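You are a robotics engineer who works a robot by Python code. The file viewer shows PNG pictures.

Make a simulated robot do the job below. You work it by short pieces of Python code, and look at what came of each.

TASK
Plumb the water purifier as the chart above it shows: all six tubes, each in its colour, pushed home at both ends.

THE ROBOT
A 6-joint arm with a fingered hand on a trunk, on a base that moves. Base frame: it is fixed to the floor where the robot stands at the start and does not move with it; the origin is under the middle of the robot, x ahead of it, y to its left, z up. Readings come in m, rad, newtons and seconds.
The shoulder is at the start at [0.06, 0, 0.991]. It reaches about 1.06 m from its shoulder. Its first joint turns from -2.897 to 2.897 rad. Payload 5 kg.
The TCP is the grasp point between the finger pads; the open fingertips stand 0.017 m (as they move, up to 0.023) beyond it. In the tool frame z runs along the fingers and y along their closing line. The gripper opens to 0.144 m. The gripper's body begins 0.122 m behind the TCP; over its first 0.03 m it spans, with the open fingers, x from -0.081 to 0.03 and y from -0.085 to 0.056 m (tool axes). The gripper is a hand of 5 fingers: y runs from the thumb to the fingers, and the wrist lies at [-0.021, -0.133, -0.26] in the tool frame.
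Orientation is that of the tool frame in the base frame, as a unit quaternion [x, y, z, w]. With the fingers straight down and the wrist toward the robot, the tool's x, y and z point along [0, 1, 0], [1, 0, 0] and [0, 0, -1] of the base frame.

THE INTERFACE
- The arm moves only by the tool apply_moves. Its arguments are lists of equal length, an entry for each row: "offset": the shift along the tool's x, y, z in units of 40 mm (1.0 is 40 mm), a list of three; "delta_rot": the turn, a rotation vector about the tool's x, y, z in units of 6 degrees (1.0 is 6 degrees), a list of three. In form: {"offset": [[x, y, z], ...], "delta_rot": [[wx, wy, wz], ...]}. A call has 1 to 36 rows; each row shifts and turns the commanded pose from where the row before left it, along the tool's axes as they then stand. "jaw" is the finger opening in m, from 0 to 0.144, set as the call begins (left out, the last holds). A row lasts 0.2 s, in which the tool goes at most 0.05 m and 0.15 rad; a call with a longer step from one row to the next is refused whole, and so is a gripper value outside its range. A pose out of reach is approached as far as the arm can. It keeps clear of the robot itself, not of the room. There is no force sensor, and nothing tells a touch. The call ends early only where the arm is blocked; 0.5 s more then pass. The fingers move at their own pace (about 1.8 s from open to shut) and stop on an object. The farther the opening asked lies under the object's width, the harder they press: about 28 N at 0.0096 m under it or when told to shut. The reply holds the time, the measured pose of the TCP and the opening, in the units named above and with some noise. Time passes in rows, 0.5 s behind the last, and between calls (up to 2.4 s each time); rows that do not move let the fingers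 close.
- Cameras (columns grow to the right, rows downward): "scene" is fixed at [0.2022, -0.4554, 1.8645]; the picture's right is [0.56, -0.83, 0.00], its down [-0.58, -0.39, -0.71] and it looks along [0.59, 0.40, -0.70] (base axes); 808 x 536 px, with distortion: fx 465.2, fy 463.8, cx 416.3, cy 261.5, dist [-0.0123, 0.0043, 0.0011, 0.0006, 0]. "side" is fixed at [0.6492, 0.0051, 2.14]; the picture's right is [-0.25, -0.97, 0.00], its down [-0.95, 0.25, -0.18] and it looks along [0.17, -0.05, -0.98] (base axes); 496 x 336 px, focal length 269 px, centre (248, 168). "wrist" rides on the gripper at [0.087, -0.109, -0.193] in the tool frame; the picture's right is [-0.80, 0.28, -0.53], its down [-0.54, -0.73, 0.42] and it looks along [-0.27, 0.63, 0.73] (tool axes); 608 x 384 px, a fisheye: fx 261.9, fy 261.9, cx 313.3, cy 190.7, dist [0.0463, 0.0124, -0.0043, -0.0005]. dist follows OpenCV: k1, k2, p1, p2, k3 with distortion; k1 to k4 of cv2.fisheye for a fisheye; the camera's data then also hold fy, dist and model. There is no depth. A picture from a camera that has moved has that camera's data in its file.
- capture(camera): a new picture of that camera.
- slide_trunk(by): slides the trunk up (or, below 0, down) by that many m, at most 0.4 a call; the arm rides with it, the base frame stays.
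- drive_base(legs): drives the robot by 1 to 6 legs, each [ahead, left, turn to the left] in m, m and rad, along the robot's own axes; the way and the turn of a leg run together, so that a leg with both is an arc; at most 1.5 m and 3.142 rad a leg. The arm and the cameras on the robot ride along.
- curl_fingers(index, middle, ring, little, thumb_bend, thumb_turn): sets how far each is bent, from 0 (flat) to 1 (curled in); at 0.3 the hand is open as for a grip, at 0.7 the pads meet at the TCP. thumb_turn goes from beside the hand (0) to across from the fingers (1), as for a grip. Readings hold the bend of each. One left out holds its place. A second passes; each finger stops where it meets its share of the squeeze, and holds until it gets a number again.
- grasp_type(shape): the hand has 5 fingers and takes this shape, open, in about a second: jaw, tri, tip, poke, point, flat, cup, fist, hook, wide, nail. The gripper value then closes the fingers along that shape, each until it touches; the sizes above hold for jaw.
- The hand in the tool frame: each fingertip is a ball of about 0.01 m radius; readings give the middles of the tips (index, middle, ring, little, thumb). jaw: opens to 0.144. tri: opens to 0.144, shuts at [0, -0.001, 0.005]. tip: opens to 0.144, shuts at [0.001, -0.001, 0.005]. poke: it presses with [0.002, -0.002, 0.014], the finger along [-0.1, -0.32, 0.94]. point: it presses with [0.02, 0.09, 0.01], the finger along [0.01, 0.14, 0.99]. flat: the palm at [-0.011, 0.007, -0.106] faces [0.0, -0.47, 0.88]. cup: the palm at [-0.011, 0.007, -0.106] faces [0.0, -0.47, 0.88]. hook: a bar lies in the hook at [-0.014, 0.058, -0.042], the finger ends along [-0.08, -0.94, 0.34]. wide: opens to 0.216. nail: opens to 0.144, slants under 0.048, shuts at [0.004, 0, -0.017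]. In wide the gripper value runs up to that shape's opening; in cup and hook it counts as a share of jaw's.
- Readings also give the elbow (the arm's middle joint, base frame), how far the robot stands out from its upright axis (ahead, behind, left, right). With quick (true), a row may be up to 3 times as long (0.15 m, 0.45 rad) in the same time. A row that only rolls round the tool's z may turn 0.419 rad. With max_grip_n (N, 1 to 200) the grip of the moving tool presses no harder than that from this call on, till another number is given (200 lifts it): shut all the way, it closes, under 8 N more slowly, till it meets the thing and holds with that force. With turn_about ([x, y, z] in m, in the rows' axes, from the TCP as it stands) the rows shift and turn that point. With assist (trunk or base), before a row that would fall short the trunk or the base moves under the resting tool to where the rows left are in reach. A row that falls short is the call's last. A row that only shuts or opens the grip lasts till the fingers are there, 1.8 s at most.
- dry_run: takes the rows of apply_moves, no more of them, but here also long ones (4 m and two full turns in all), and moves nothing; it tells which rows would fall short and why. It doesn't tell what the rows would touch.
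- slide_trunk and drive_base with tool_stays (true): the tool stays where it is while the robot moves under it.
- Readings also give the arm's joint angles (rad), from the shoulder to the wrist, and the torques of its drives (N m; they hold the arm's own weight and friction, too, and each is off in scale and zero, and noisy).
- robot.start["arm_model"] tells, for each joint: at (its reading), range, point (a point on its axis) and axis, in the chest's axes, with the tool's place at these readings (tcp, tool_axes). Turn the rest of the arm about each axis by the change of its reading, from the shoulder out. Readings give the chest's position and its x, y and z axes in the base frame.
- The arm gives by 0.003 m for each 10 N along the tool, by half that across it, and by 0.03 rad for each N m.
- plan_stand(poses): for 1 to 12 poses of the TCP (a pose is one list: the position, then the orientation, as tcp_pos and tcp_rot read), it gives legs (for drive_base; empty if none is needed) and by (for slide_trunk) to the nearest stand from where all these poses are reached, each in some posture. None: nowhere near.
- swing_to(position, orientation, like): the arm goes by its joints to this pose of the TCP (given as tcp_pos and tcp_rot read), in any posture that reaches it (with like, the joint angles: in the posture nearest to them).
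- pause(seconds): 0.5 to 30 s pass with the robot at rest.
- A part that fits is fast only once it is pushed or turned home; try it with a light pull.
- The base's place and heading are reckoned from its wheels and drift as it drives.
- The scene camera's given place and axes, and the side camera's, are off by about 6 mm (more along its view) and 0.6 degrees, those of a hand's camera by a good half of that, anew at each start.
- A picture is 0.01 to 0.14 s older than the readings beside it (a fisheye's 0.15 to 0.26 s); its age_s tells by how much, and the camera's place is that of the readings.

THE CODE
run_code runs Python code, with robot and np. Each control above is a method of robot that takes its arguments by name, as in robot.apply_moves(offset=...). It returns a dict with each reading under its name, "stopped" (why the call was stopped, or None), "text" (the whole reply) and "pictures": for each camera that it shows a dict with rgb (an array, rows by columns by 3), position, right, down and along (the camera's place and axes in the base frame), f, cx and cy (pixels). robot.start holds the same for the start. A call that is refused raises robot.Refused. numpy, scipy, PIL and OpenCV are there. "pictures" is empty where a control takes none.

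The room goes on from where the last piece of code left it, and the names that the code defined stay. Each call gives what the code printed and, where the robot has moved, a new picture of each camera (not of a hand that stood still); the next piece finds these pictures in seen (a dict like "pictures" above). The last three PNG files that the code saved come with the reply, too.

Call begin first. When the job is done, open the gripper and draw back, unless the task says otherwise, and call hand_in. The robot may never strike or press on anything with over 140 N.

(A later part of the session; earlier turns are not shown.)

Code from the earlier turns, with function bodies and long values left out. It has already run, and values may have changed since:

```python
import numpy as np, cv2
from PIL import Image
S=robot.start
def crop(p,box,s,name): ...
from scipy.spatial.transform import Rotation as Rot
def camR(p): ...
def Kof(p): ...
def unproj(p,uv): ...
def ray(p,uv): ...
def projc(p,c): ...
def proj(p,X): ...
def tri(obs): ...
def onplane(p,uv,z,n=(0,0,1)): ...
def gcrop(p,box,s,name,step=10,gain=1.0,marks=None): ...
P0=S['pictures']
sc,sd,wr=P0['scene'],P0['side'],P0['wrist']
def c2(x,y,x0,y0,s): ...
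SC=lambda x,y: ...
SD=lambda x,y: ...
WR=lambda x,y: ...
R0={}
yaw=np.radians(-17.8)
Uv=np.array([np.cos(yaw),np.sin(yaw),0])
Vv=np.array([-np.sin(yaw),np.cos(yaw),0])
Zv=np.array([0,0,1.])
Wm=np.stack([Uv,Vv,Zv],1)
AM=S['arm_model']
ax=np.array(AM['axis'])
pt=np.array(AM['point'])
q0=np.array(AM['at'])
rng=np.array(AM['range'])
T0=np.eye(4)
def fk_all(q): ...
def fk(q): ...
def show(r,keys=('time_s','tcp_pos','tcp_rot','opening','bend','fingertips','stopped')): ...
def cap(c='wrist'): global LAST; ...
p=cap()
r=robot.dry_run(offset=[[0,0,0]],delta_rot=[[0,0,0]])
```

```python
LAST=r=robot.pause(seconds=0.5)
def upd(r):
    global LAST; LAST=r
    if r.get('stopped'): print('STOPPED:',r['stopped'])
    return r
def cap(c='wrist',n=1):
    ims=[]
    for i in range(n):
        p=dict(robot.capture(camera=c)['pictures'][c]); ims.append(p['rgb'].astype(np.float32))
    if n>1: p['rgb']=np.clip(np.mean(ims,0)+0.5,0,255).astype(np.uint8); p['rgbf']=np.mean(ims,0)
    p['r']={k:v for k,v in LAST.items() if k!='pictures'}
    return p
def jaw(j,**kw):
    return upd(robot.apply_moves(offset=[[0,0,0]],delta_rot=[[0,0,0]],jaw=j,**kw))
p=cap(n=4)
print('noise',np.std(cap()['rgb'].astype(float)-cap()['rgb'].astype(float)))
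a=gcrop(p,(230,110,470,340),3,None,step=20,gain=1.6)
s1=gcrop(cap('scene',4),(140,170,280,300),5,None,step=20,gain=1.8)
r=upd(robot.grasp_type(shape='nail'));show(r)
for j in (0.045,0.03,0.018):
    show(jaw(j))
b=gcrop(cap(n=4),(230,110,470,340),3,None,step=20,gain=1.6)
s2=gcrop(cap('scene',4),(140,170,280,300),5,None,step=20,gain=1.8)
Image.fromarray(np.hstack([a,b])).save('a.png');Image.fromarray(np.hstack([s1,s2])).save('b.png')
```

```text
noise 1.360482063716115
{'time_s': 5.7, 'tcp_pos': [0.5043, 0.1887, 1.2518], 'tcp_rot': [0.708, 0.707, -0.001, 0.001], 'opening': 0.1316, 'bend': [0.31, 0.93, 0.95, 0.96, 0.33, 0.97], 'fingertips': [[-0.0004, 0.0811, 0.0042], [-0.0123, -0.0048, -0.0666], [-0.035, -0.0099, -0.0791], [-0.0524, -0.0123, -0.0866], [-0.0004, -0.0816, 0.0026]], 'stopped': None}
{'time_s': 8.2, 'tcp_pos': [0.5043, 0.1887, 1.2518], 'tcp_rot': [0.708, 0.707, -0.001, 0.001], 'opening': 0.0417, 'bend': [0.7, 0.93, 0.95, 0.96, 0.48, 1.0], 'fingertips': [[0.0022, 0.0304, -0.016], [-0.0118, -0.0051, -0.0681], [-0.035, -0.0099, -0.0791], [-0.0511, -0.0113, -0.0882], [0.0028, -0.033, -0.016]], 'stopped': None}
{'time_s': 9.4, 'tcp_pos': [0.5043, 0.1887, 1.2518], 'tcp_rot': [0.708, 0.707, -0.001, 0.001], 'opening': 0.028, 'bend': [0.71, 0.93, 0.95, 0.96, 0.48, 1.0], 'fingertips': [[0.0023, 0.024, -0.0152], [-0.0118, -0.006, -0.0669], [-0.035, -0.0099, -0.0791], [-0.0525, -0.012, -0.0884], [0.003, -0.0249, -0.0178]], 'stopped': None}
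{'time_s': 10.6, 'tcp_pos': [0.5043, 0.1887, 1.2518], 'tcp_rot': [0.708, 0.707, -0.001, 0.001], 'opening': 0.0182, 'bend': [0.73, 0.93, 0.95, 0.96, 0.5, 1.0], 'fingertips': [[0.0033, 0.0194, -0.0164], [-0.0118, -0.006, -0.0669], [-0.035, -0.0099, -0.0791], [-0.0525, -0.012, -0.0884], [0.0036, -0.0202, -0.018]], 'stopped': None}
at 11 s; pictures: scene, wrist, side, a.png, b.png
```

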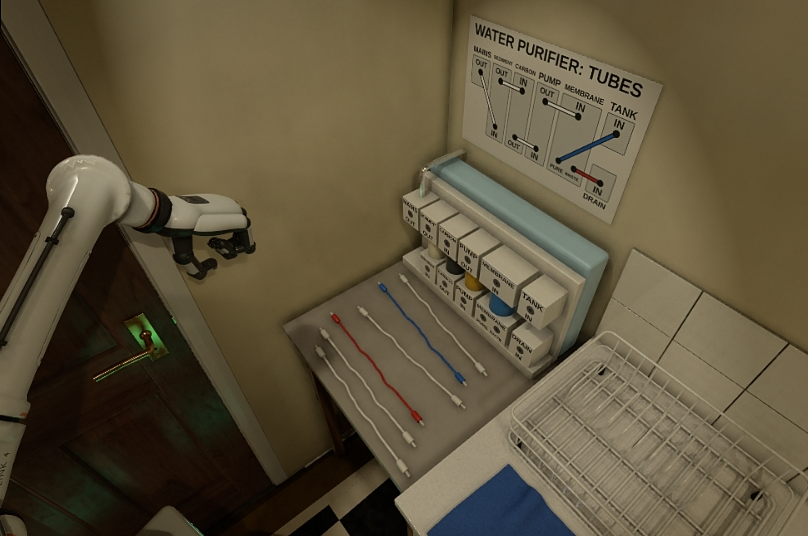

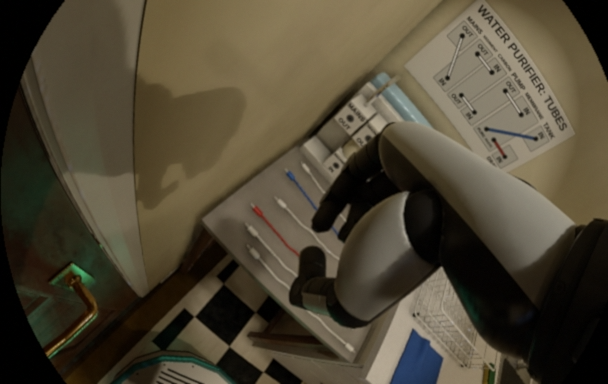

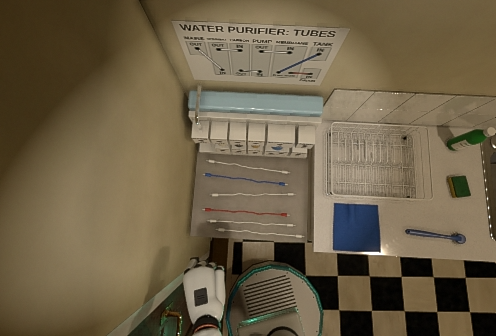

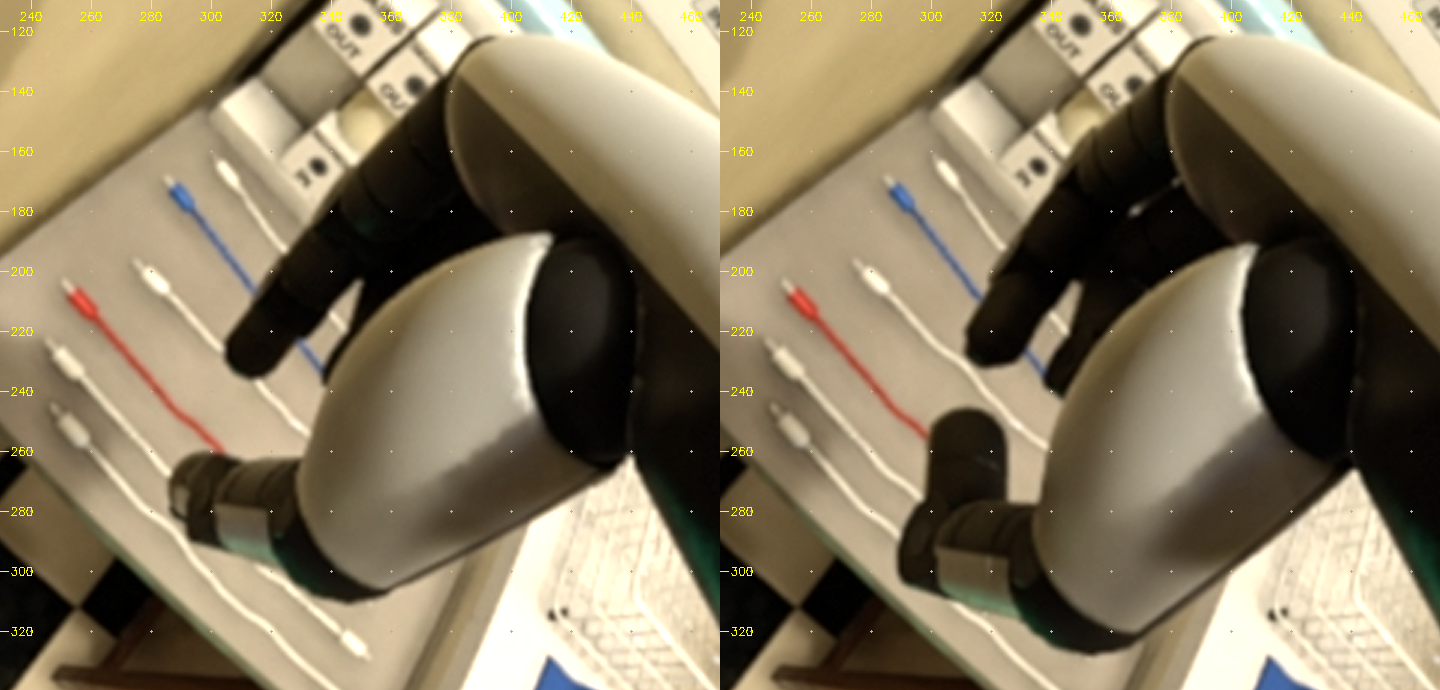

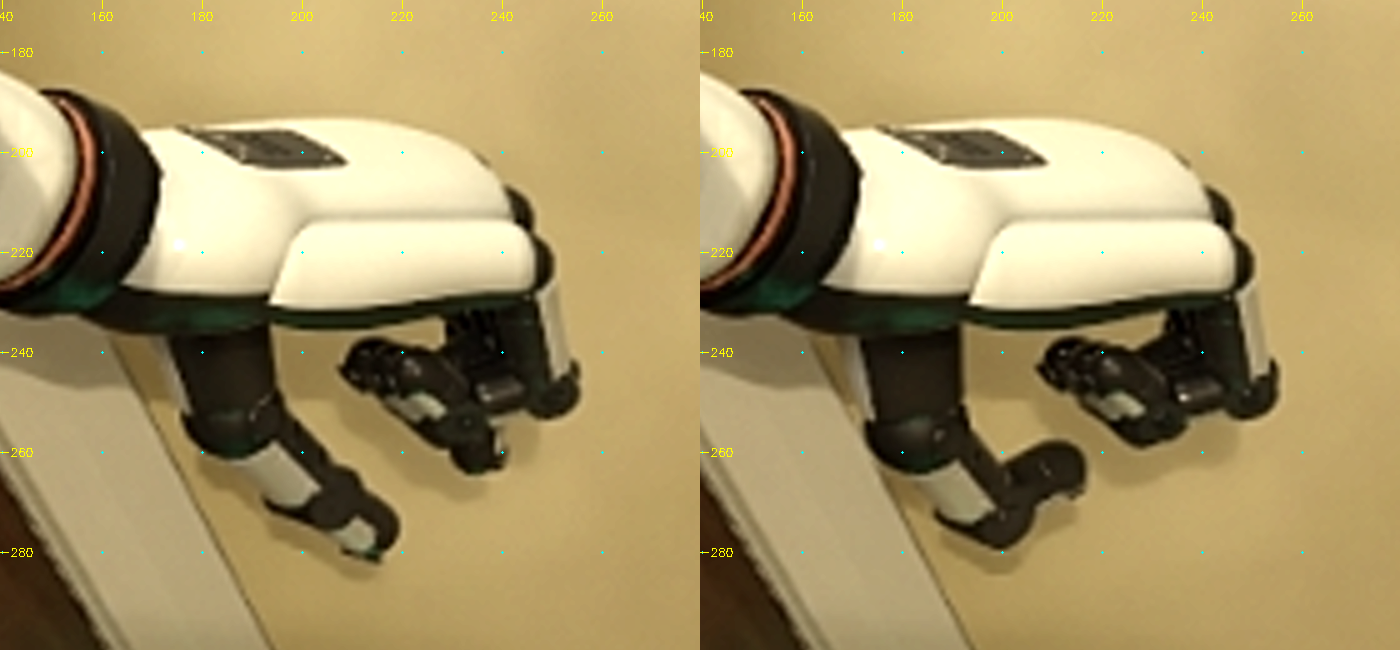

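```python
def chestT(r=None):
    r=r or LAST; T=np.eye(4); T[:3,:3]=np.array(r['chest axes']).T; T[:3,3]=r['chest position']; return T
def mkT(R,p):
    T=np.eye(4);T[:3,:3]=R;T[:3,3]=p;return T
def curT(r=None):
    r=r or LAST; return mkT(Rot.from_quat(r['tcp_rot']).as_matrix(),r['tcp_pos'])
IDX=[0,1,3,4,5,6]
def jac(q):
    Ts=fk_all(q);T=Ts[-1]@T0;J=np.zeros((6,6))
    for c,i in enumerate(IDX):
        a=Ts[i][:3,:3]@ax[i];p=Ts[i][:3,:3]@pt[i]+Ts[i][:3,3]
        J[:3,c]=np.cross(a,T[:3,3]-p);J[3:,c]=a
    return T,J
def ik(Tc,q,it=60):
    q=np.array(q,float)
    for _ in range(it):
        T,J=jac(q);e=np.r_[Tc[:3,3]-T[:3,3],Rot.from_matrix(Tc[:3,:3]@T[:3,:3].T).as_rotvec()]
        if np.linalg.norm(e)<1e-5:break
        dq=J.T@np.linalg.solve(J@J.T+1e-5*np.eye(6),e);m=np.abs(dq).max()
        if m>0.3:dq*=0.3/m
        q[IDX]+=dq
    return q,np.linalg.norm(e)
def interp(Ta,Tb,dp=0.02,dr=0.1):
    rv=Rot.from_matrix(Tb[:3,:3]@Ta[:3,:3].T).as_rotvec();d=Tb[:3,3]-Ta[:3,3]
    n=max(1,int(np.ceil(max(np.linalg.norm(d)/dp,np.linalg.norm(rv)/dr)-1e-9)))
    return [mkT(Rot.from_rotvec(rv*k/n).as_matrix()@Ta[:3,:3],Ta[:3,3]+d*k/n) for k in range(1,n+1)]
# tool orientation in the room frame (u,v,z): plug heading (deg from +u toward +v), tilt phi, roll psi about the plug axis, family
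def Rgrasp(head,phi,psi=0,fam=1,pitch=0):
    h,f=np.radians(head),np.radians(phi)
    a=np.array([np.cos(h),np.sin(h),0]);up=np.array([0,0,1.])
    z=np.sin(f)*a-np.cos(f)*up; x=fam*(np.cos(f)*a+np.sin(f)*up); y=np.cross(z,x)
    R=Rot.from_rotvec(a*np.radians(psi)).as_matrix()@np.stack([x,y,z],1)
    return Rot.from_rotvec(np.cross(a,up)*np.radians(pitch)).as_matrix()@R
TW=mkT(Wm,[0,0,0])   # room frame -> base frame
def margin(q): return min(min(q[i]-rng[i,0],rng[i,1]-q[i]) for i in IDX)
qs=np.array(LAST['joint angles'])
Tstart=np.linalg.inv(TW)@curT()
def test(stand,zc,poses):
    C=mkT(np.eye(3),[stand[0],stand[1],zc]);Ci=np.linalg.inv(C)
    Th=mkT(Rgrasp(60,30),[0.7,0.2,1.1]);qh,e=ik(Ci@Th,qs)
    for n,T in poses:
        q=qh;me=0
        for Tk in interp(Th,T,0.05,0.15): q,e=ik(Ci@Tk,q);me=max(me,e)
        print(f'{n:14s}',np.round(q[IDX],2),'err %.3f margin %.2f'%(me,margin(q)))
poses=[('pickL far',mkT(Rgrasp(85,30),[0.88,0.40,0.865])),('pickL near',mkT(Rgrasp(90,30),[0.55,0.33,0.865])),
('pick 135',mkT(Rgrasp(135,30),[0.6,0.3,0.865])),('pick 180',mkT(Rgrasp(179,30),[0.56,0.2,0.865])),
('pick -60',mkT(Rgrasp(-60,30),[0.65,0.05,0.865])),('pick -90',mkT(Rgrasp(-90,30),[0.65,0.05,0.865])),
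('pickB -90',mkT(Rgrasp(-90,40,fam=-1),[0.65,0.05,0.865]))]
for psi in (0,35):
  for n,v,z in [('mains',.416,1.083),('tank',-.012,1.083),('sedin',.337,.935),('drain',-.013,.935)]:
    poses.append((n+str(psi),mkT(Rgrasp(0,30,psi),[0.9,v,z])))
print((mkT(Rgrasp(0,30,35),[0,0,0])@[-0.021,-0.133,-0.26,1]))
for zc in (0.99,1.15):
    print(zc);test((0.1,0.08),zc,poses)
```

```text
[-0.14818653 -0.01418048  0.25213025  1.        ]
0.99
pickL far      [-0.31  0.6   1.52  0.47  0.3   0.03] err 0.000 margin 1.05
pickL near     [-0.38 -0.22  2.58  1.64  0.17 -1.1 ] err 0.000 margin -0.02
pick 135       [-0.05  0.24  2.07  0.76  1.09 -1.56] err 0.000 margin 0.50
pick 180       [ 0.03  0.46  1.74  0.08  1.8  -2.2 ] err 0.000 margin 0.80
pick -60       [-0.3   0.49  1.7  -1.17  1.92  2.65] err 0.000 margin 0.35
pick -90       [-0.19  0.69  1.37 -1.15  2.32  2.69] err 0.000 margin 0.31
pickB -90      [-0.33  0.06  2.3  -1.6   0.9   0.9 ] err 0.000 margin 0.27
mains0         [-0.67  1.18  0.01 -1.68  2.38  1.27] err 0.093 margin -0.02
tank0          [-0.07  0.42  1.24 -1.14  1.35  1.65] err 0.000 margin 1.20
sedin0         [-0.58  0.89  0.86 -1.35  1.74  1.93] err 0.000 margin 0.83
drain0         [-0.07  0.5   1.5  -1.2   1.07  2.03] err 0.000 margin 0.97
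mains35        [-0.5   0.81  0.54 -0.83  1.78  1.81] err 0.000 margin 0.50
tank35         [ 0.18  0.46  1.1  -0.42  1.37  1.32] err 0.000 margin 1.06
sedin35        [-0.39  0.61  1.23 -0.61  1.14  2.09] err 0.000 margin 0.91
drain35        [ 0.18  0.49  1.41 -0.29  0.95  1.47] err 0.000 margin 1.15
1.15
pickL far      [-0.31  0.86  1.53 -4.45  0.16  5.  ] err 0.000 margin -2.00
pickL near     [-0.38  0.33  2.6  -0.09 -0.7   1.02] err 0.000 margin -0.03
pick 135       [-0.05  0.58  2.08  1.09  0.94 -1.95] err 0.000 margin 0.49
pick 180       [ 0.03  0.75  1.75  0.25  1.49 -2.26] err 0.000 margin 0.74
pick -60       [-0.3   0.77  1.71 -1.04  1.59  2.96] err 0.000 margin 0.04
pick -90       [-0.19  0.93  1.39 -0.91  1.94  2.99] err 0.000 margin 0.01
pickB -90      [-0.33  0.47  2.31 -2.04  0.9   1.5 ] err 0.000 margin 0.26
mains0         [-0.67  1.28  0.18 -1.54  2.11  1.59] err 0.008 margin 0.14
tank0          [-0.07  0.51  1.51 -1.21  1.06  2.06] err 0.000 margin 0.94
sedin0         [-0.58  1.04  0.99 -1.3   1.49  2.24] err 0.000 margin 0.76
drain0         [-0.07  0.71  1.59 -1.38  0.88  2.43] err 0.000 margin 0.57
mains35        [-0.5   0.73  1.06 -0.67  1.24  2.16] err 0.000 margin 0.84
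tank35         [ 0.18  0.5   1.43 -0.28  0.92  1.48] err 0.000 margin 1.13
sedin35        [-0.39  0.77  1.37 -0.6   0.8   2.33] err 0.000 margin 0.67
drain35        [ 0.18  0.67  1.55 -0.2   0.58  1.6 ] err 0.000 margin 1.02
at 11 s; pictures: none, as the robot has not moved
```

```python
HS=np.array([[0,.02,.005,.01],[0,-.02,.005,.01],[.002,.035,-.018,.011],[.005,.05,-.045,.012],[.008,.035,-.095,.015],
[-.016,.035,-.045,.012],[-.038,.03,-.05,.012],[-.06,.02,-.058,.012],[-.055,-.012,-.087,.012],[0,-.045,-.02,.012],[0,-.065,-.06,.018],[0,-.06,-.11,.03],
[-.02,0,-.12,.05],[-.02,-.05,-.16,.055],[-.021,-.09,-.21,.055],[-.021,-.133,-.26,.065],[.087,-.109,-.193,.03]])
HN=['itip','ttip','iDIP','iPIP','iMCP','mPIP','rPIP','lPIP','ltip','tIP','tMCP','tbase','palm','palm2','flange','wrist','cam']
BOX={'wallL':([-1,.484,0],[2,1,3]),'wallB':([1.11,-2,0],[2,1,3]),'table':([.52,-.08,0],[1.2,.5,.85]),
'pur':([.918,-.065,0],[1.2,.46,1.127]),'purB':([.995,-.07,0],[1.2,.47,1.19]),'pipe':([.95,.40,0],[1.2,.43,1.21]),'counter':([.49,-2,0],[1.2,-.09,.925]),'rack':([.66,-.6,0],[1.2,-.125,1.05])}
def boxd(P,b):
    lo,hi=np.array(b[0]),np.array(b[1]);d=np.maximum(lo-P,P-hi)
    return np.linalg.norm(np.maximum(d,0),axis=-1)+np.minimum(d.max(-1),0)
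def spheres(q,C,T):
    Ts=fk_all(q);el=(C@Ts[1]@np.r_[pt[3],1])[:3];w=(C@Ts[4]@np.r_[pt[5],1])[:3];sh=(C@np.r_[pt[1],1])[:3]
    P=[HS[:,:3]@T[:3,:3].T+T[:3,3]]+[np.array([el+(w-el)*t for t in np.linspace(0,.85,6)])]+[np.array([sh+(el-sh)*t for t in (0.3,0.65)])]
    return np.vstack(P),np.r_[HS[:,3],[.07]*8],HN+['fore']*6+['upper']*2
def check(path,q=None,C=None,verbose=True):
    q=np.array(LAST['joint angles']) if q is None else q
    C=np.linalg.inv(TW)@chestT() if C is None else C
    Ci=np.linalg.inv(C);worst={};me=0;mm=9;mdq=0;m6=9
    for k,T in enumerate(path):
        qn,e=ik(Ci@T,q)
        if k>0: mdq=max(mdq,np.abs(qn-q).max())
        q=qn;me=max(me,e);mm=min(mm,margin(q));m6=min(m6,abs(q[5]))
        P,rad,nm=spheres(q,C,T)
        for bn,b in BOX.items():
            d=boxd(P,b)-rad
            for grp,sl in (('tips',slice(0,2)),('body',slice(2,None))):
                i=np.argmin(d[sl]);dd=d[sl][i]
                if dd<worst.get(grp,(9,))[0]: worst[grp]=(round(float(dd),4),nm[sl][i],bn,k)
    res=dict(err=round(me,4),margin=round(mm,2),maxdq=round(mdq,2),minq6=round(m6,2),q=np.round(q[IDX],2),**worst)
    if verbose: print(res)
    res['qf']=q
    return res
def meas(r=None): return np.linalg.inv(TW)@curT(r)
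CMD=meas()
def rows(Ta,path):
    off=[];rot=[]
    for T in path:
        D=np.linalg.inv(Ta)@T;off.append((D[:3,3]/0.04).tolist());rot.append((Rot.from_matrix(D[:3,:3]).as_rotvec()/np.radians(6)).tolist());Ta=T
    return off,rot
def perr(T=None):
    T=CMD if T is None else T;M=meas()
    return np.round((M[:3,3]-T[:3,3])*1000,1),np.round(np.degrees(Rot.from_matrix(M[:3,:3]@T[:3,:3].T).as_rotvec()),2)
def runpath(path,verbose=True,**kw):
    global CMD
    for i in range(0,len(path),36):
        seg=path[i:i+36];off,rot=rows(CMD,seg)
        r=upd(robot.apply_moves(offset=off,delta_rot=rot,**kw));CMD=seg[-1]
        e=perr()
        if r['stopped'] or np.linalg.norm(e[0])>15 or np.linalg.norm(e[1])>5:
            print('OFF TRACK',e,r['text']);CMD=meas();raise RuntimeError('off track')
    if verbose: print('at',np.round(meas()[:3,3],4),'err mm/deg',*perr(),'open',r['opening'])
    return r
def plan(targets,dp=0.025,dr=0.1,start=None):
    path=[];Ta=CMD if start is None else start
    for T in targets: path+=interp(Ta,T,dp,dr);Ta=T
    return path
def go(*targets,dp=0.025,dr=0.1,minclr=0.008,tipclr=-0.003,verbose=True,**kw):
    path=plan(targets,dp,dr);c=check(path,verbose=False)
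    if c['err']>1e-3 or c['margin']<0.03 or c['body'][0]<minclr or c['tips'][0]<tipclr or c['maxdq']>0.6:
        print(c);raise RuntimeError('path refused by my check')
    return runpath(path,verbose=verbose,**kw)
def shifted(d,T=None):
    T=(CMD if T is None else T).copy();T[:3,3]+=d;return T
upd(robot.grasp_type(shape='tip'));jaw(0.035)
print(np.round(CMD,3))
T1=mkT(Rgrasp(70,15),[0.55,0.17,1.12])
check(plan([T1]))
go(T1)
print(LAST['text'])
```

```text
[[-3.040e-01  9.530e-01  1.000e-03  4.220e-01]
 [ 9.530e-01  3.040e-01 -3.000e-03  3.340e-01]
 [-3.000e-03  0.000e+00 -1.000e+00  1.252e+00]
 [ 0.000e+00  0.000e+00  0.000e+00  1.000e+00]]
{'err': np.float64(0.0), 'margin': np.float64(0.69), 'maxdq': np.float64(0.06), 'minq6': np.float64(1.04), 'q': array([-0.02, -0.26,  1.87, -0.56,  1.04,  0.59]), 'tips': (0.1516, 'itip', 'wallL', 0), 'body': (0.0831, 'cam', 'wallL', 0)}
at [0.5489 0.1703 1.1203] err mm/deg [-1.1  0.3  0.3] [0.19 0.03 0.27] open 0.0356
time_s: 16.6
tcp_pos: [0.5747, -0.0057, 1.1203]
tcp_rot: [0.889, 0.438, 0.118, -0.059]
opening: 0.0356
shape: tip
bend: [0.6, 0.93, 0.95, 0.96, 0.6, 1.0]
fingertips: [[0.0021, 0.0268, 0.0061], [-0.0123, -0.0058, -0.0667], [-0.035, -0.0099, -0.0791], [-0.0525, -0.012, -0.0884], [0.0008, -0.0294, 0.0036]]
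joint angles: [-0.01, -0.269, 0.0, 1.876, -0.548, 1.04, 0.578]
joint torques: [-0.39, -12.93, -1.06, -17.22, -0.91, -2.23, -0.03]
elbow: [0.0032, -0.0021, 1.3435]
joints allow a turn about the tool's z of: [1.745, -2.443]
trunk travel left (down, up): [-0.4, 0.19]
robot x, y, heading: [-0.0018, -0.0023, 0.002]
stands out: [0.629, 0.319, 0.319, 0.319]
chest position: [-0.0001, -0.0003, 0.9911]
chest axes: [[1.0, 0.0, -0.0004], [0.0, 1.0, -0.0004], [0.0004, 0.0004, 1.0]]
at 17 s; pictures: scene, wrist, side
```

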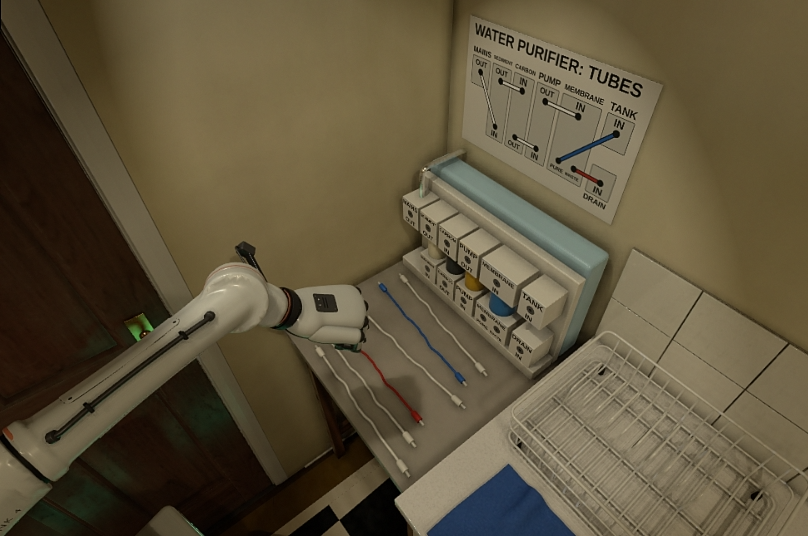

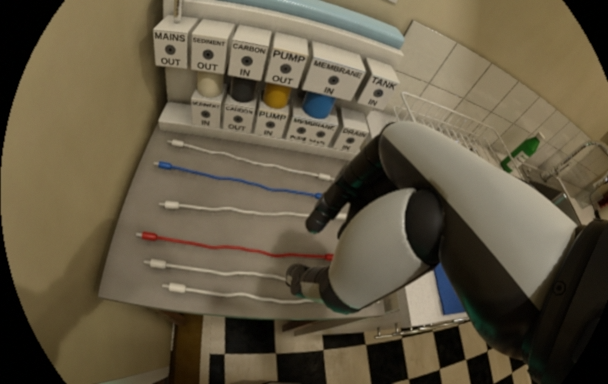

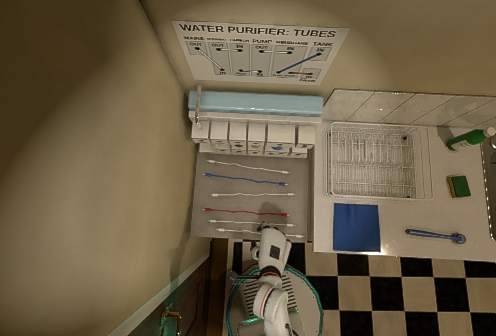

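```python
r=upd(robot.drive_base(legs=[[0.108,0.04,0.0]]));print(r['text'])
CMD=meas();print(np.round(CMD,4)); print(np.linalg.inv(TW)@chestT())
```

```text
time_s: 18.1
tcp_pos: [0.6835, 0.0338, 1.1198]
tcp_rot: [0.89, 0.438, 0.117, -0.058]
opening: 0.0359
shape: tip
bend: [0.6, 0.93, 0.95, 0.96, 0.6, 1.0]
fingertips: [[0.0021, 0.0268, 0.0061], [-0.0123, -0.0058, -0.0667], [-0.035, -0.0099, -0.0791], [-0.0525, -0.012, -0.0884], [0.0008, -0.0294, 0.0036]]
joint angles: [-0.012, -0.269, 0.0, 1.876, -0.553, 1.042, 0.579]
joint torques: [-0.42, -13.86, -0.71, -16.6, -0.79, -2.2, -0.06]
elbow: [0.1116, 0.0423, 1.3435]
trunk travel left (down, up): [-0.4, 0.19]
robot x, y, heading: [0.107, 0.04, 0.0]
stands out: [0.629, 0.319, 0.319, 0.319]
chest position: [0.1088, 0.0401, 0.9905]
chest axes: [[1.0, -0.0011, -0.0005], [0.0011, 1.0, -0.0004], [0.0005, 0.0004, 1.0]]
[[ 3.2720e-01  9.4100e-01  8.6900e-02  6.4040e-01]
 [ 9.0880e-01 -3.3850e-01  2.4380e-01  2.4110e-01]
 [ 2.5880e-01 -7.0000e-04 -9.6590e-01  1.1198e+00]
 [ 0.0000e+00  0.0000e+00  0.0000e+00  1.0000e+00]]
[[ 9.52465658e-01 -3.04647963e-01  3.53786574e-04  9.13332962e-02]
 [ 3.04647963e-01  9.52465658e-01  5.33699410e-04  7.14400378e-02]
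 [-5.00000000e-04 -4.00000000e-04  1.00000000e+00  9.90500000e-01]
 [ 0.00000000e+00  0.00000000e+00  0.00000000e+00  1.00000000e+00]]
at 18 s; pictures: scene, wrist, side
```

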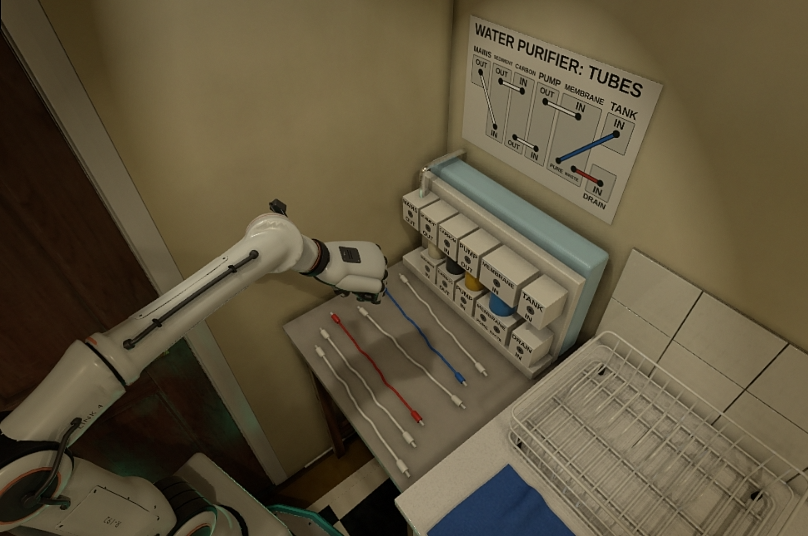

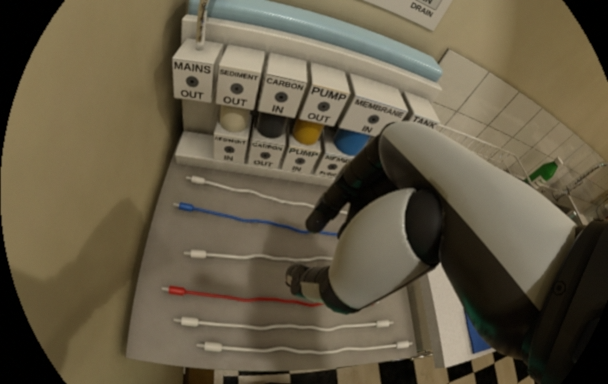

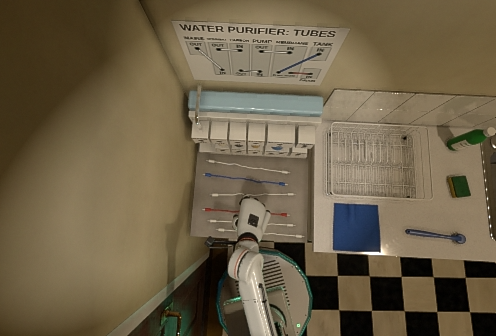

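```python
VIEWS=[]
def view():
    upd(robot.pause(seconds=0.5));p=cap(n=3);VIEWS.append(p);return p
view()
def sheet(ps,name,cols=3,s=1.0,gain=1.3):
    ims=[np.clip(cv2.resize(p['rgb'] if isinstance(p,dict) else p,None,fx=s,fy=s,interpolation=cv2.INTER_CUBIC)*gain,0,255).astype(np.uint8) for p in ps]
    while len(ims)%cols: ims.append(ims[0]*0)
    Image.fromarray(np.vstack([np.hstack(ims[i:i+cols]) for i in range(0,len(ims),cols)])).save(name)
L=[mkT(Rgrasp(70,15),[0.70,0.02,1.03]),mkT(Rgrasp(65,25),[0.78,0.15,0.95]),mkT(Rgrasp(45,50,20),[0.80,0.2,0.97]),
mkT(Rgrasp(0,30,35),[0.82,0.35,0.97]),mkT(Rgrasp(0,30,35),[0.82,0.15,0.96]),mkT(Rgrasp(0,55,35),[0.82,0.02,1.0]),mkT(Rgrasp(0,35,0),[0.78,0.08,1.05]),mkT(Rgrasp(10,55,45),[0.82,0.25,1.08])]
check(plan(L))
for T in L:
    go(T);view()
sheet(VIEWS,'a.png')
```

```text
{'err': np.float64(0.0), 'margin': np.float64(0.56), 'maxdq': np.float64(0.49), 'minq6': np.float64(0.3), 'q': array([ 0.04,  0.06,  1.79, -0.47,  0.7 ,  2.32]), 'tips': (0.0819, 'itip', 'pur', 63), 'body': (0.0605, 'lPIP', 'rack', 9)}
at [0.7029 0.0211 1.0298] err mm/deg [ 2.9  1.1 -0.2] [0.17 0.04 0.22] open 0.0356
at [0.7799 0.1518 0.9498] err mm/deg [-0.1  1.8 -0.2] [0.17 0.03 0.07] open 0.0356
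at [0.8017 0.2001 0.9703] err mm/deg [1.7 0.1 0.3] [0.01 0.18 0.14] open 0.0356
at [0.8197 0.3486 0.9724] err mm/deg [-0.3 -1.4  2.4] [-0.05  0.14 -0.17] open 0.0356
at [0.8184 0.1537 0.9606] err mm/deg [-1.6  3.7  0.6] [0.18 0.01 0.34] open 0.0356
at [0.8199 0.0177 0.9995] err mm/deg [-0.1 -2.3 -0.5] [ 0.39  0.05 -0.07] open 0.0356
at [0.7793 0.0809 1.0512] err mm/deg [-0.7  0.9  1.2] [ 0.02  0.37 -0.03] open 0.0356
at [0.821  0.2517 1.0795] err mm/deg [ 1.   1.7 -0.5] [-0.14 -0.15 -0.41] open 0.0356
at 40 s; pictures: scene, wrist, side, a.png
```

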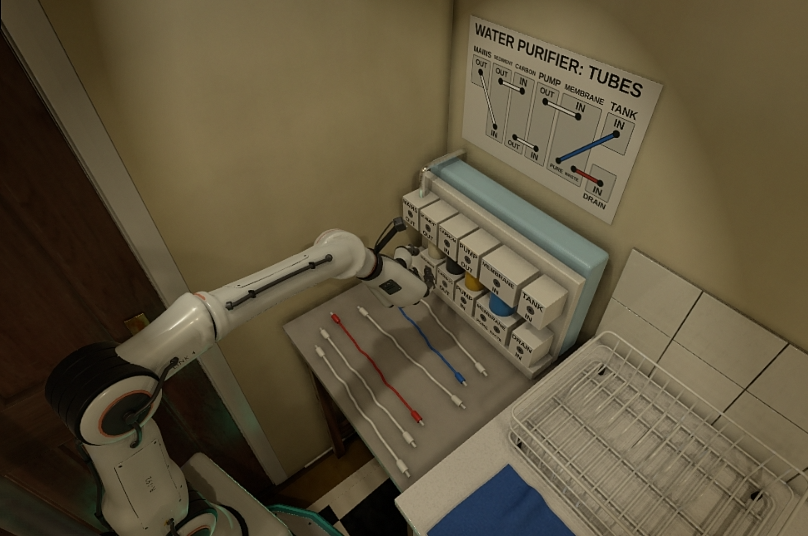

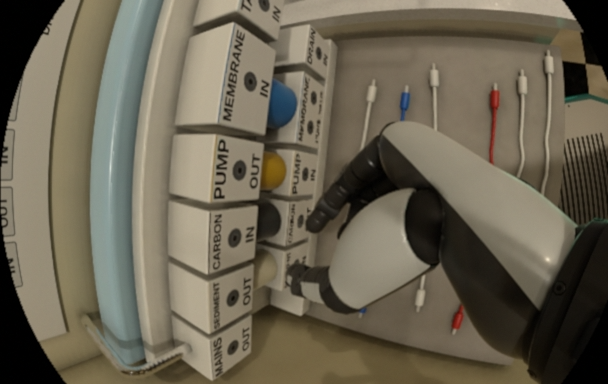

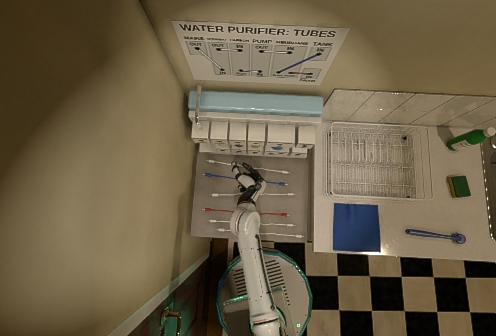

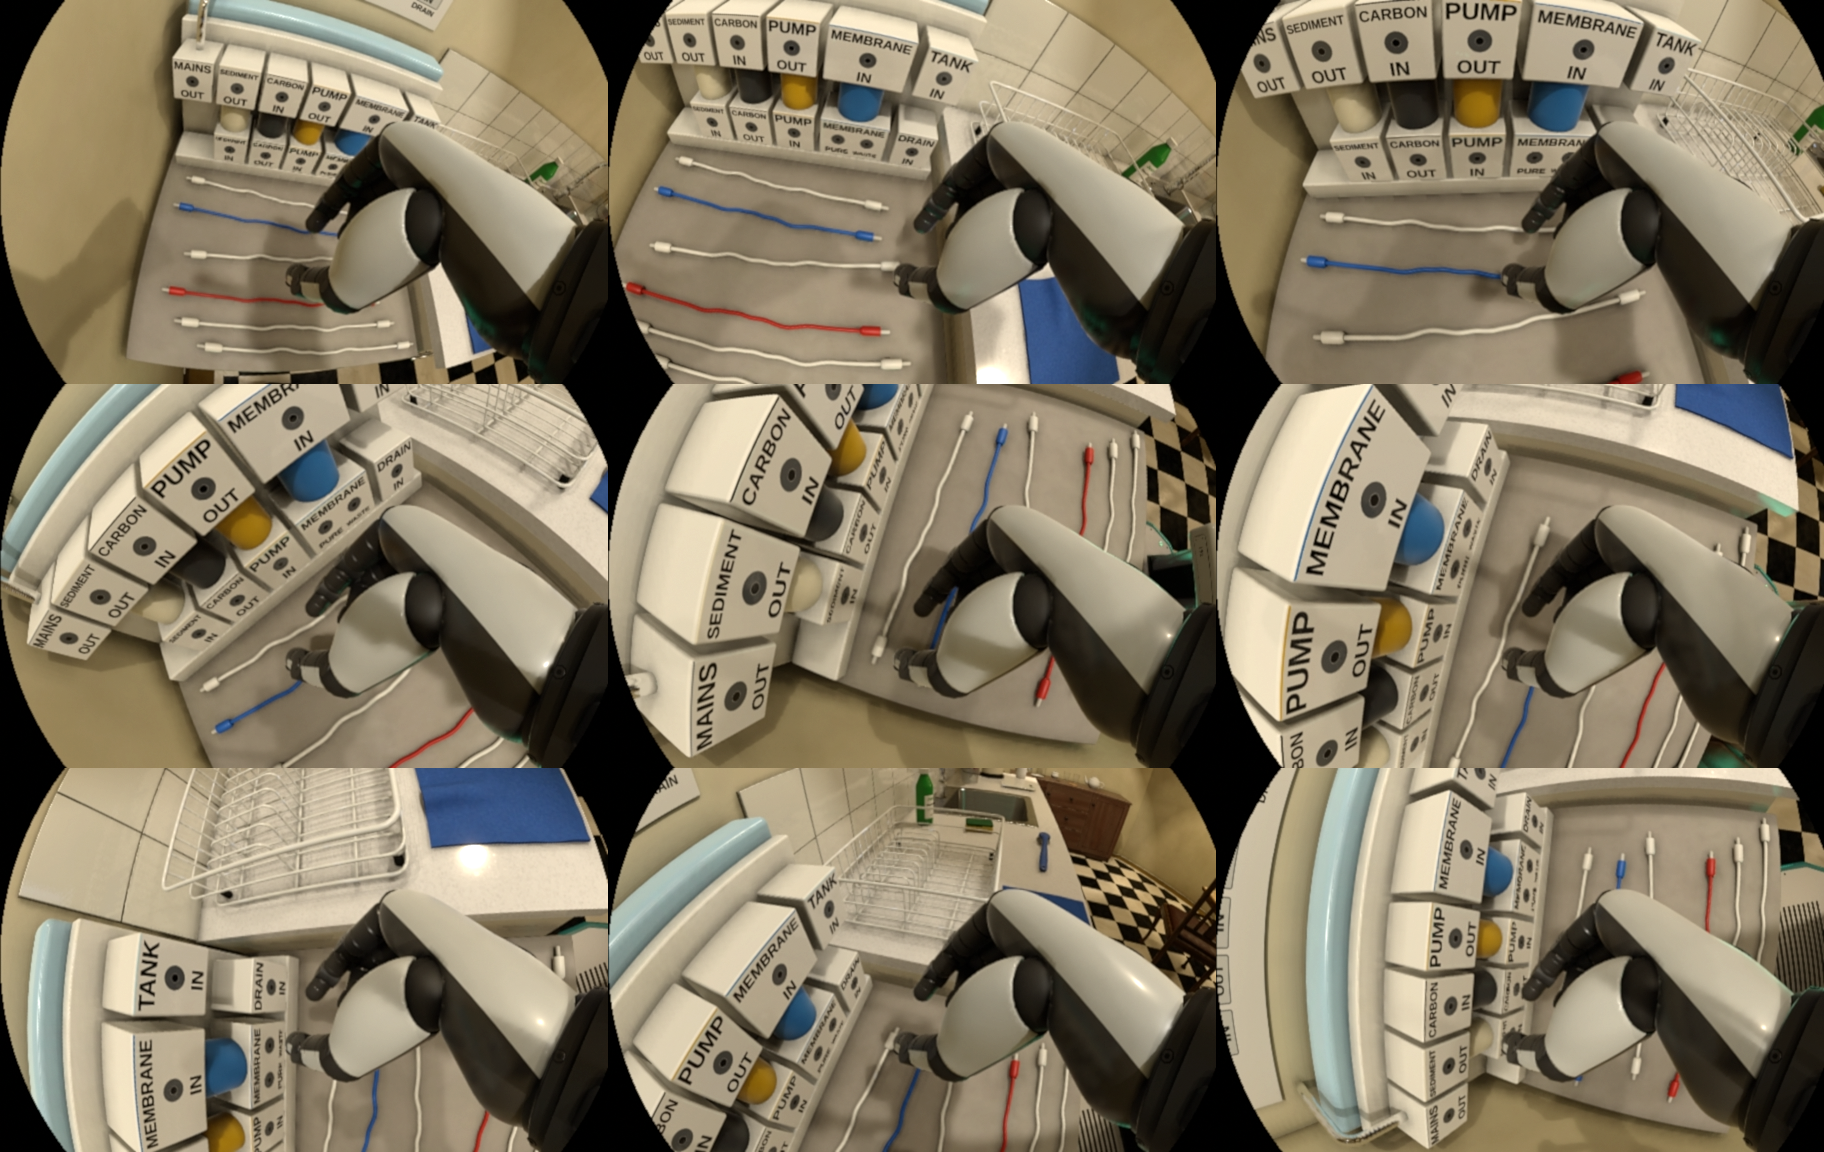

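```python
a=gcrop(VIEWS[2],(235,15,295,75),10,None,gain=1.3);b=gcrop(VIEWS[5],(90,240,150,300),10,None,gain=1.3)
c=gcrop(VIEWS[2],(85,310,145,370),10,None,gain=1.3);d=gcrop(VIEWS[2],(385,268,445,328),10,None,gain=1.3)
e=gcrop(VIEWS[2],(70,232,130,292),10,None,gain=1.3);f=gcrop(VIEWS[1],(240,300,300,360),10,None,gain=1.3)
Image.fromarray(np.vstack([np.hstack([a,b,e]),np.hstack([c,d,f])])).save('a.png')
```

```text
at 40 s; pictures: a.png
```

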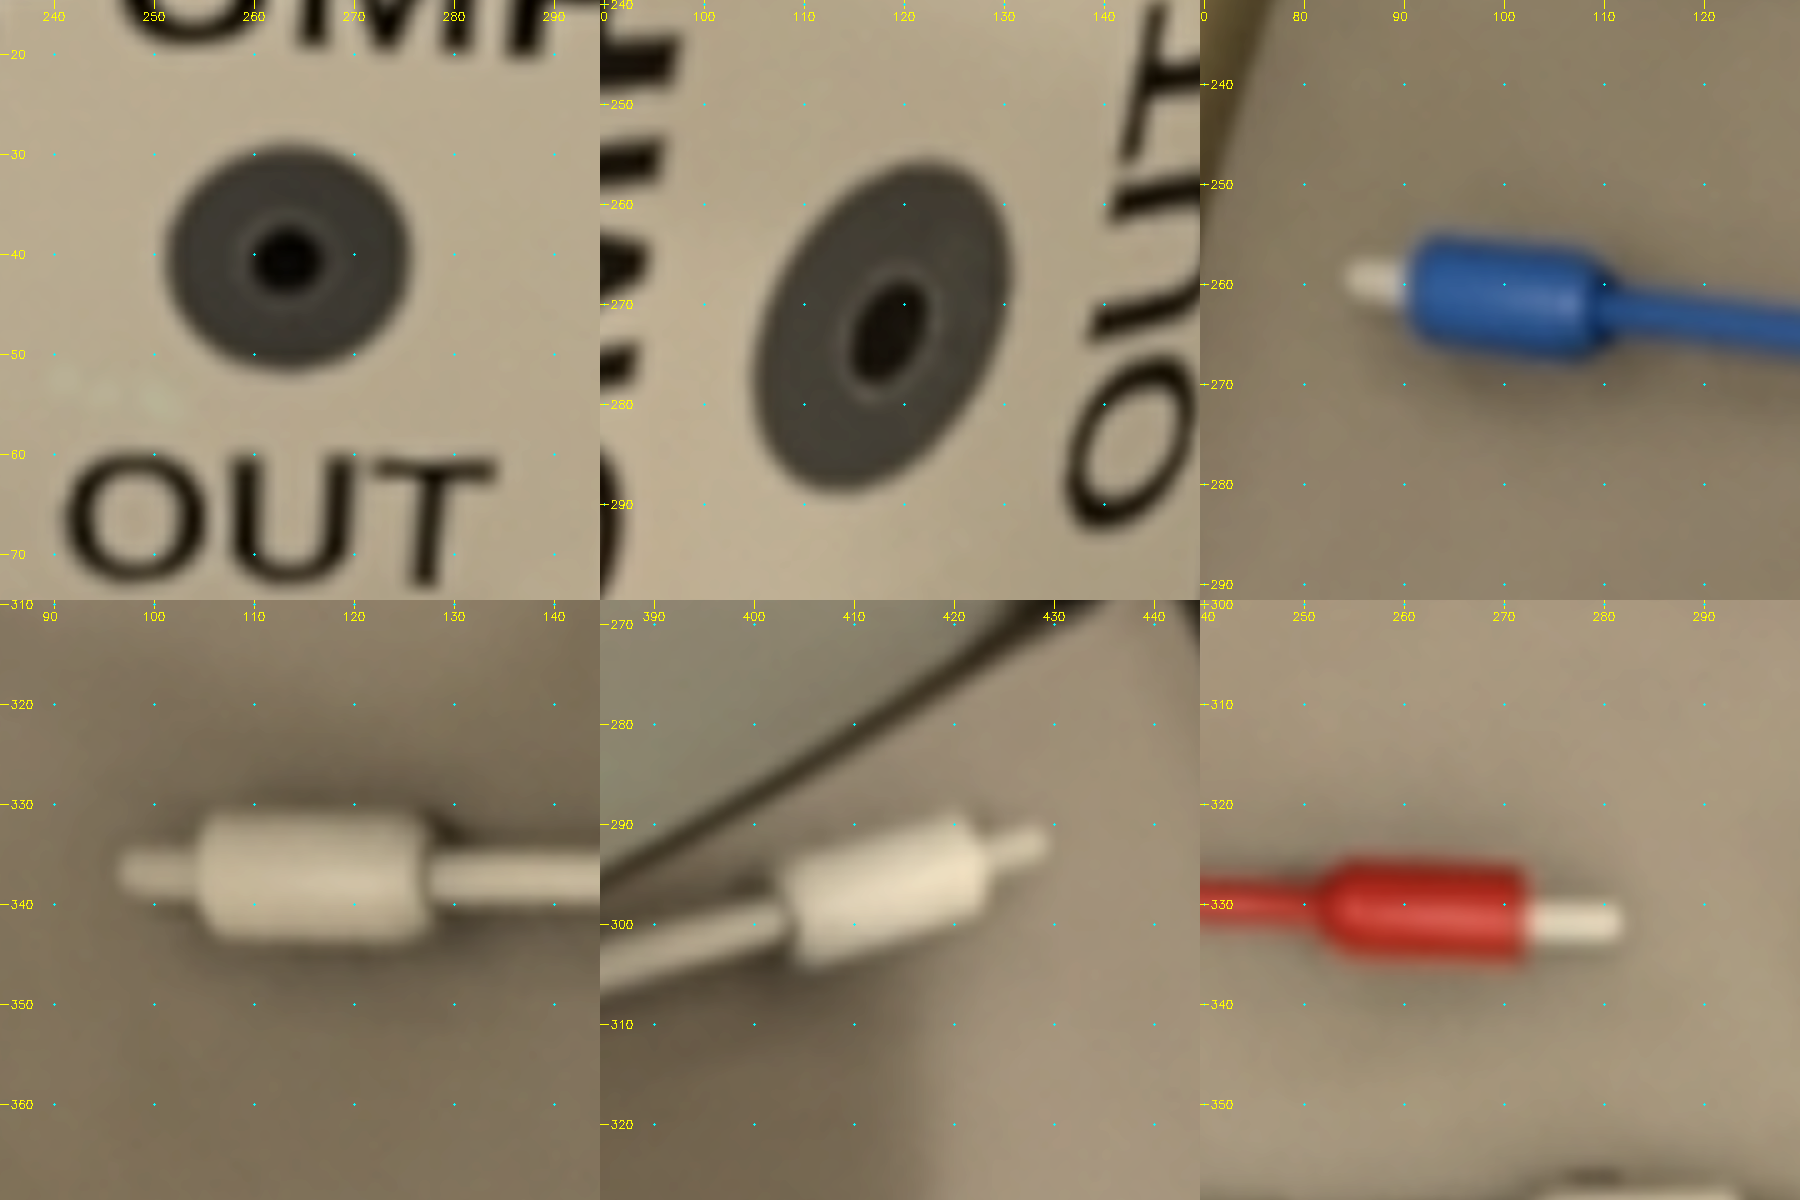

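```python
from scipy import ndimage as ndi
PN=['mains','sedout','carbin','pumpout','memin','tank','sedin','carbout','pumpin','pure','waste','drain']
PB={k:R0[k].copy() for k in PN}   # base frame
def gray(p): return (p['rgbf'] if 'rgbf' in p else p['rgb'].astype(np.float32)).mean(2).astype(np.float32)
def rect(p,X,half=0.024,res=0.0004,img=None):
    g=np.arange(-half,half+1e-9,res);A,B=np.meshgrid(g,g)
    P=X+(-A[...,None])*TW[:3,1]+(-B[...,None])*TW[:3,2]
    uv=proj(p,P.reshape(-1,3)).reshape(*A.shape,2).astype(np.float32)
    return cv2.remap(gray(p) if img is None else img,uv[...,0],uv[...,1],cv2.INTER_CUBIC,borderValue=0),P,g
def findport(p,X,half=0.024,rad=0.0105):
    for it in range(2):
        im,P,g=rect(p,X,half);res=g[1]-g[0]
        rr=np.hypot(*np.meshgrid(np.arange(-34,35),np.arange(-34,35)))*res
        tpl=np.where(rr<rad,0.25,1.).astype(np.float32);tpl[rr<0.0033]=0.05;tpl=cv2.GaussianBlur(tpl,(0,0),2)
        m=cv2.matchTemplate(im,tpl,cv2.TM_CCOEFF_NORMED);_,sc_,_,(i,j)=cv2.minMaxLoc(m)
        def sub(a,b,c): return 0.5*(a-c)/(a-2*b+c+1e-12)
        di=sub(m[j,i-1],m[j,i],m[j,i+1]) if 0<i<m.shape[1]-1 else 0;dj=sub(m[j-1,i],m[j,i],m[j+1,i]) if 0<j<m.shape[0]-1 else 0
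        X=X-(g[0]+(i+di+34)*res)*TW[:3,1]-(g[0]+(j+dj+34)*res)*TW[:3,2]
    return proj(p,X),sc_,im
SCN=cap('scene',4)
SC0=dict(P0['scene']);SD0=dict(P0['side'])
def detect(views,PB,thr=0.85,half=0.03):
    obs=[];ims=[]
    for i,p in enumerate(views):
        row=[]
        for k in PN:
            uv=proj(p,PB[k]);ok=8<uv[0]<p['rgb'].shape[1]-8 and 8<uv[1]<p['rgb'].shape[0]-8
            im=np.zeros((60,60))
            if ok:
                uv,s,im=findport(p,PB[k],half);im=cv2.resize(im,(60,60),interpolation=cv2.INTER_AREA)
                if s>thr: obs.append((i,k,uv,s))
                else: im=im*0.4
            row.append(im)
        ims.append(np.hstack(row))
    return obs,np.clip(np.vstack(ims)*1.4,0,255).astype(np.uint8)
obs,im=detect(VIEWS+[SC0],PB);print(len(obs),np.round([o[3] for o in obs],2))
Image.fromarray(cv2.resize(im,None,fx=2,fy=2)).save('a.png')
```

```text
92 [0.99 0.99 0.99 0.99 0.98 0.97 0.97 0.97 0.96 0.99 0.99 0.99 0.99 0.99
 0.98 0.98 0.99 0.98 0.98 0.98 0.99 0.99 0.99 0.99 0.99 0.99 0.99 0.99
 0.99 0.99 0.98 0.99 0.98 0.98 0.98 0.98 0.98 0.99 0.99 0.99 0.99 0.94
 0.96 0.98 0.96 0.98 0.97 0.97 0.96 0.97 0.98 0.96 0.98 0.98 0.97 0.98
 0.98 0.99 0.98 0.98 0.98 0.98 0.98 0.98 0.99 0.98 0.98 0.98 0.97 0.96
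 0.98 0.98 0.99 0.99 0.99 0.96 0.97 0.97 0.97 0.96 0.97 0.97 0.97 0.98
 0.98 0.98 0.97 0.97 0.96 0.97 0.97 0.98]
at 40 s; pictures: a.png
```

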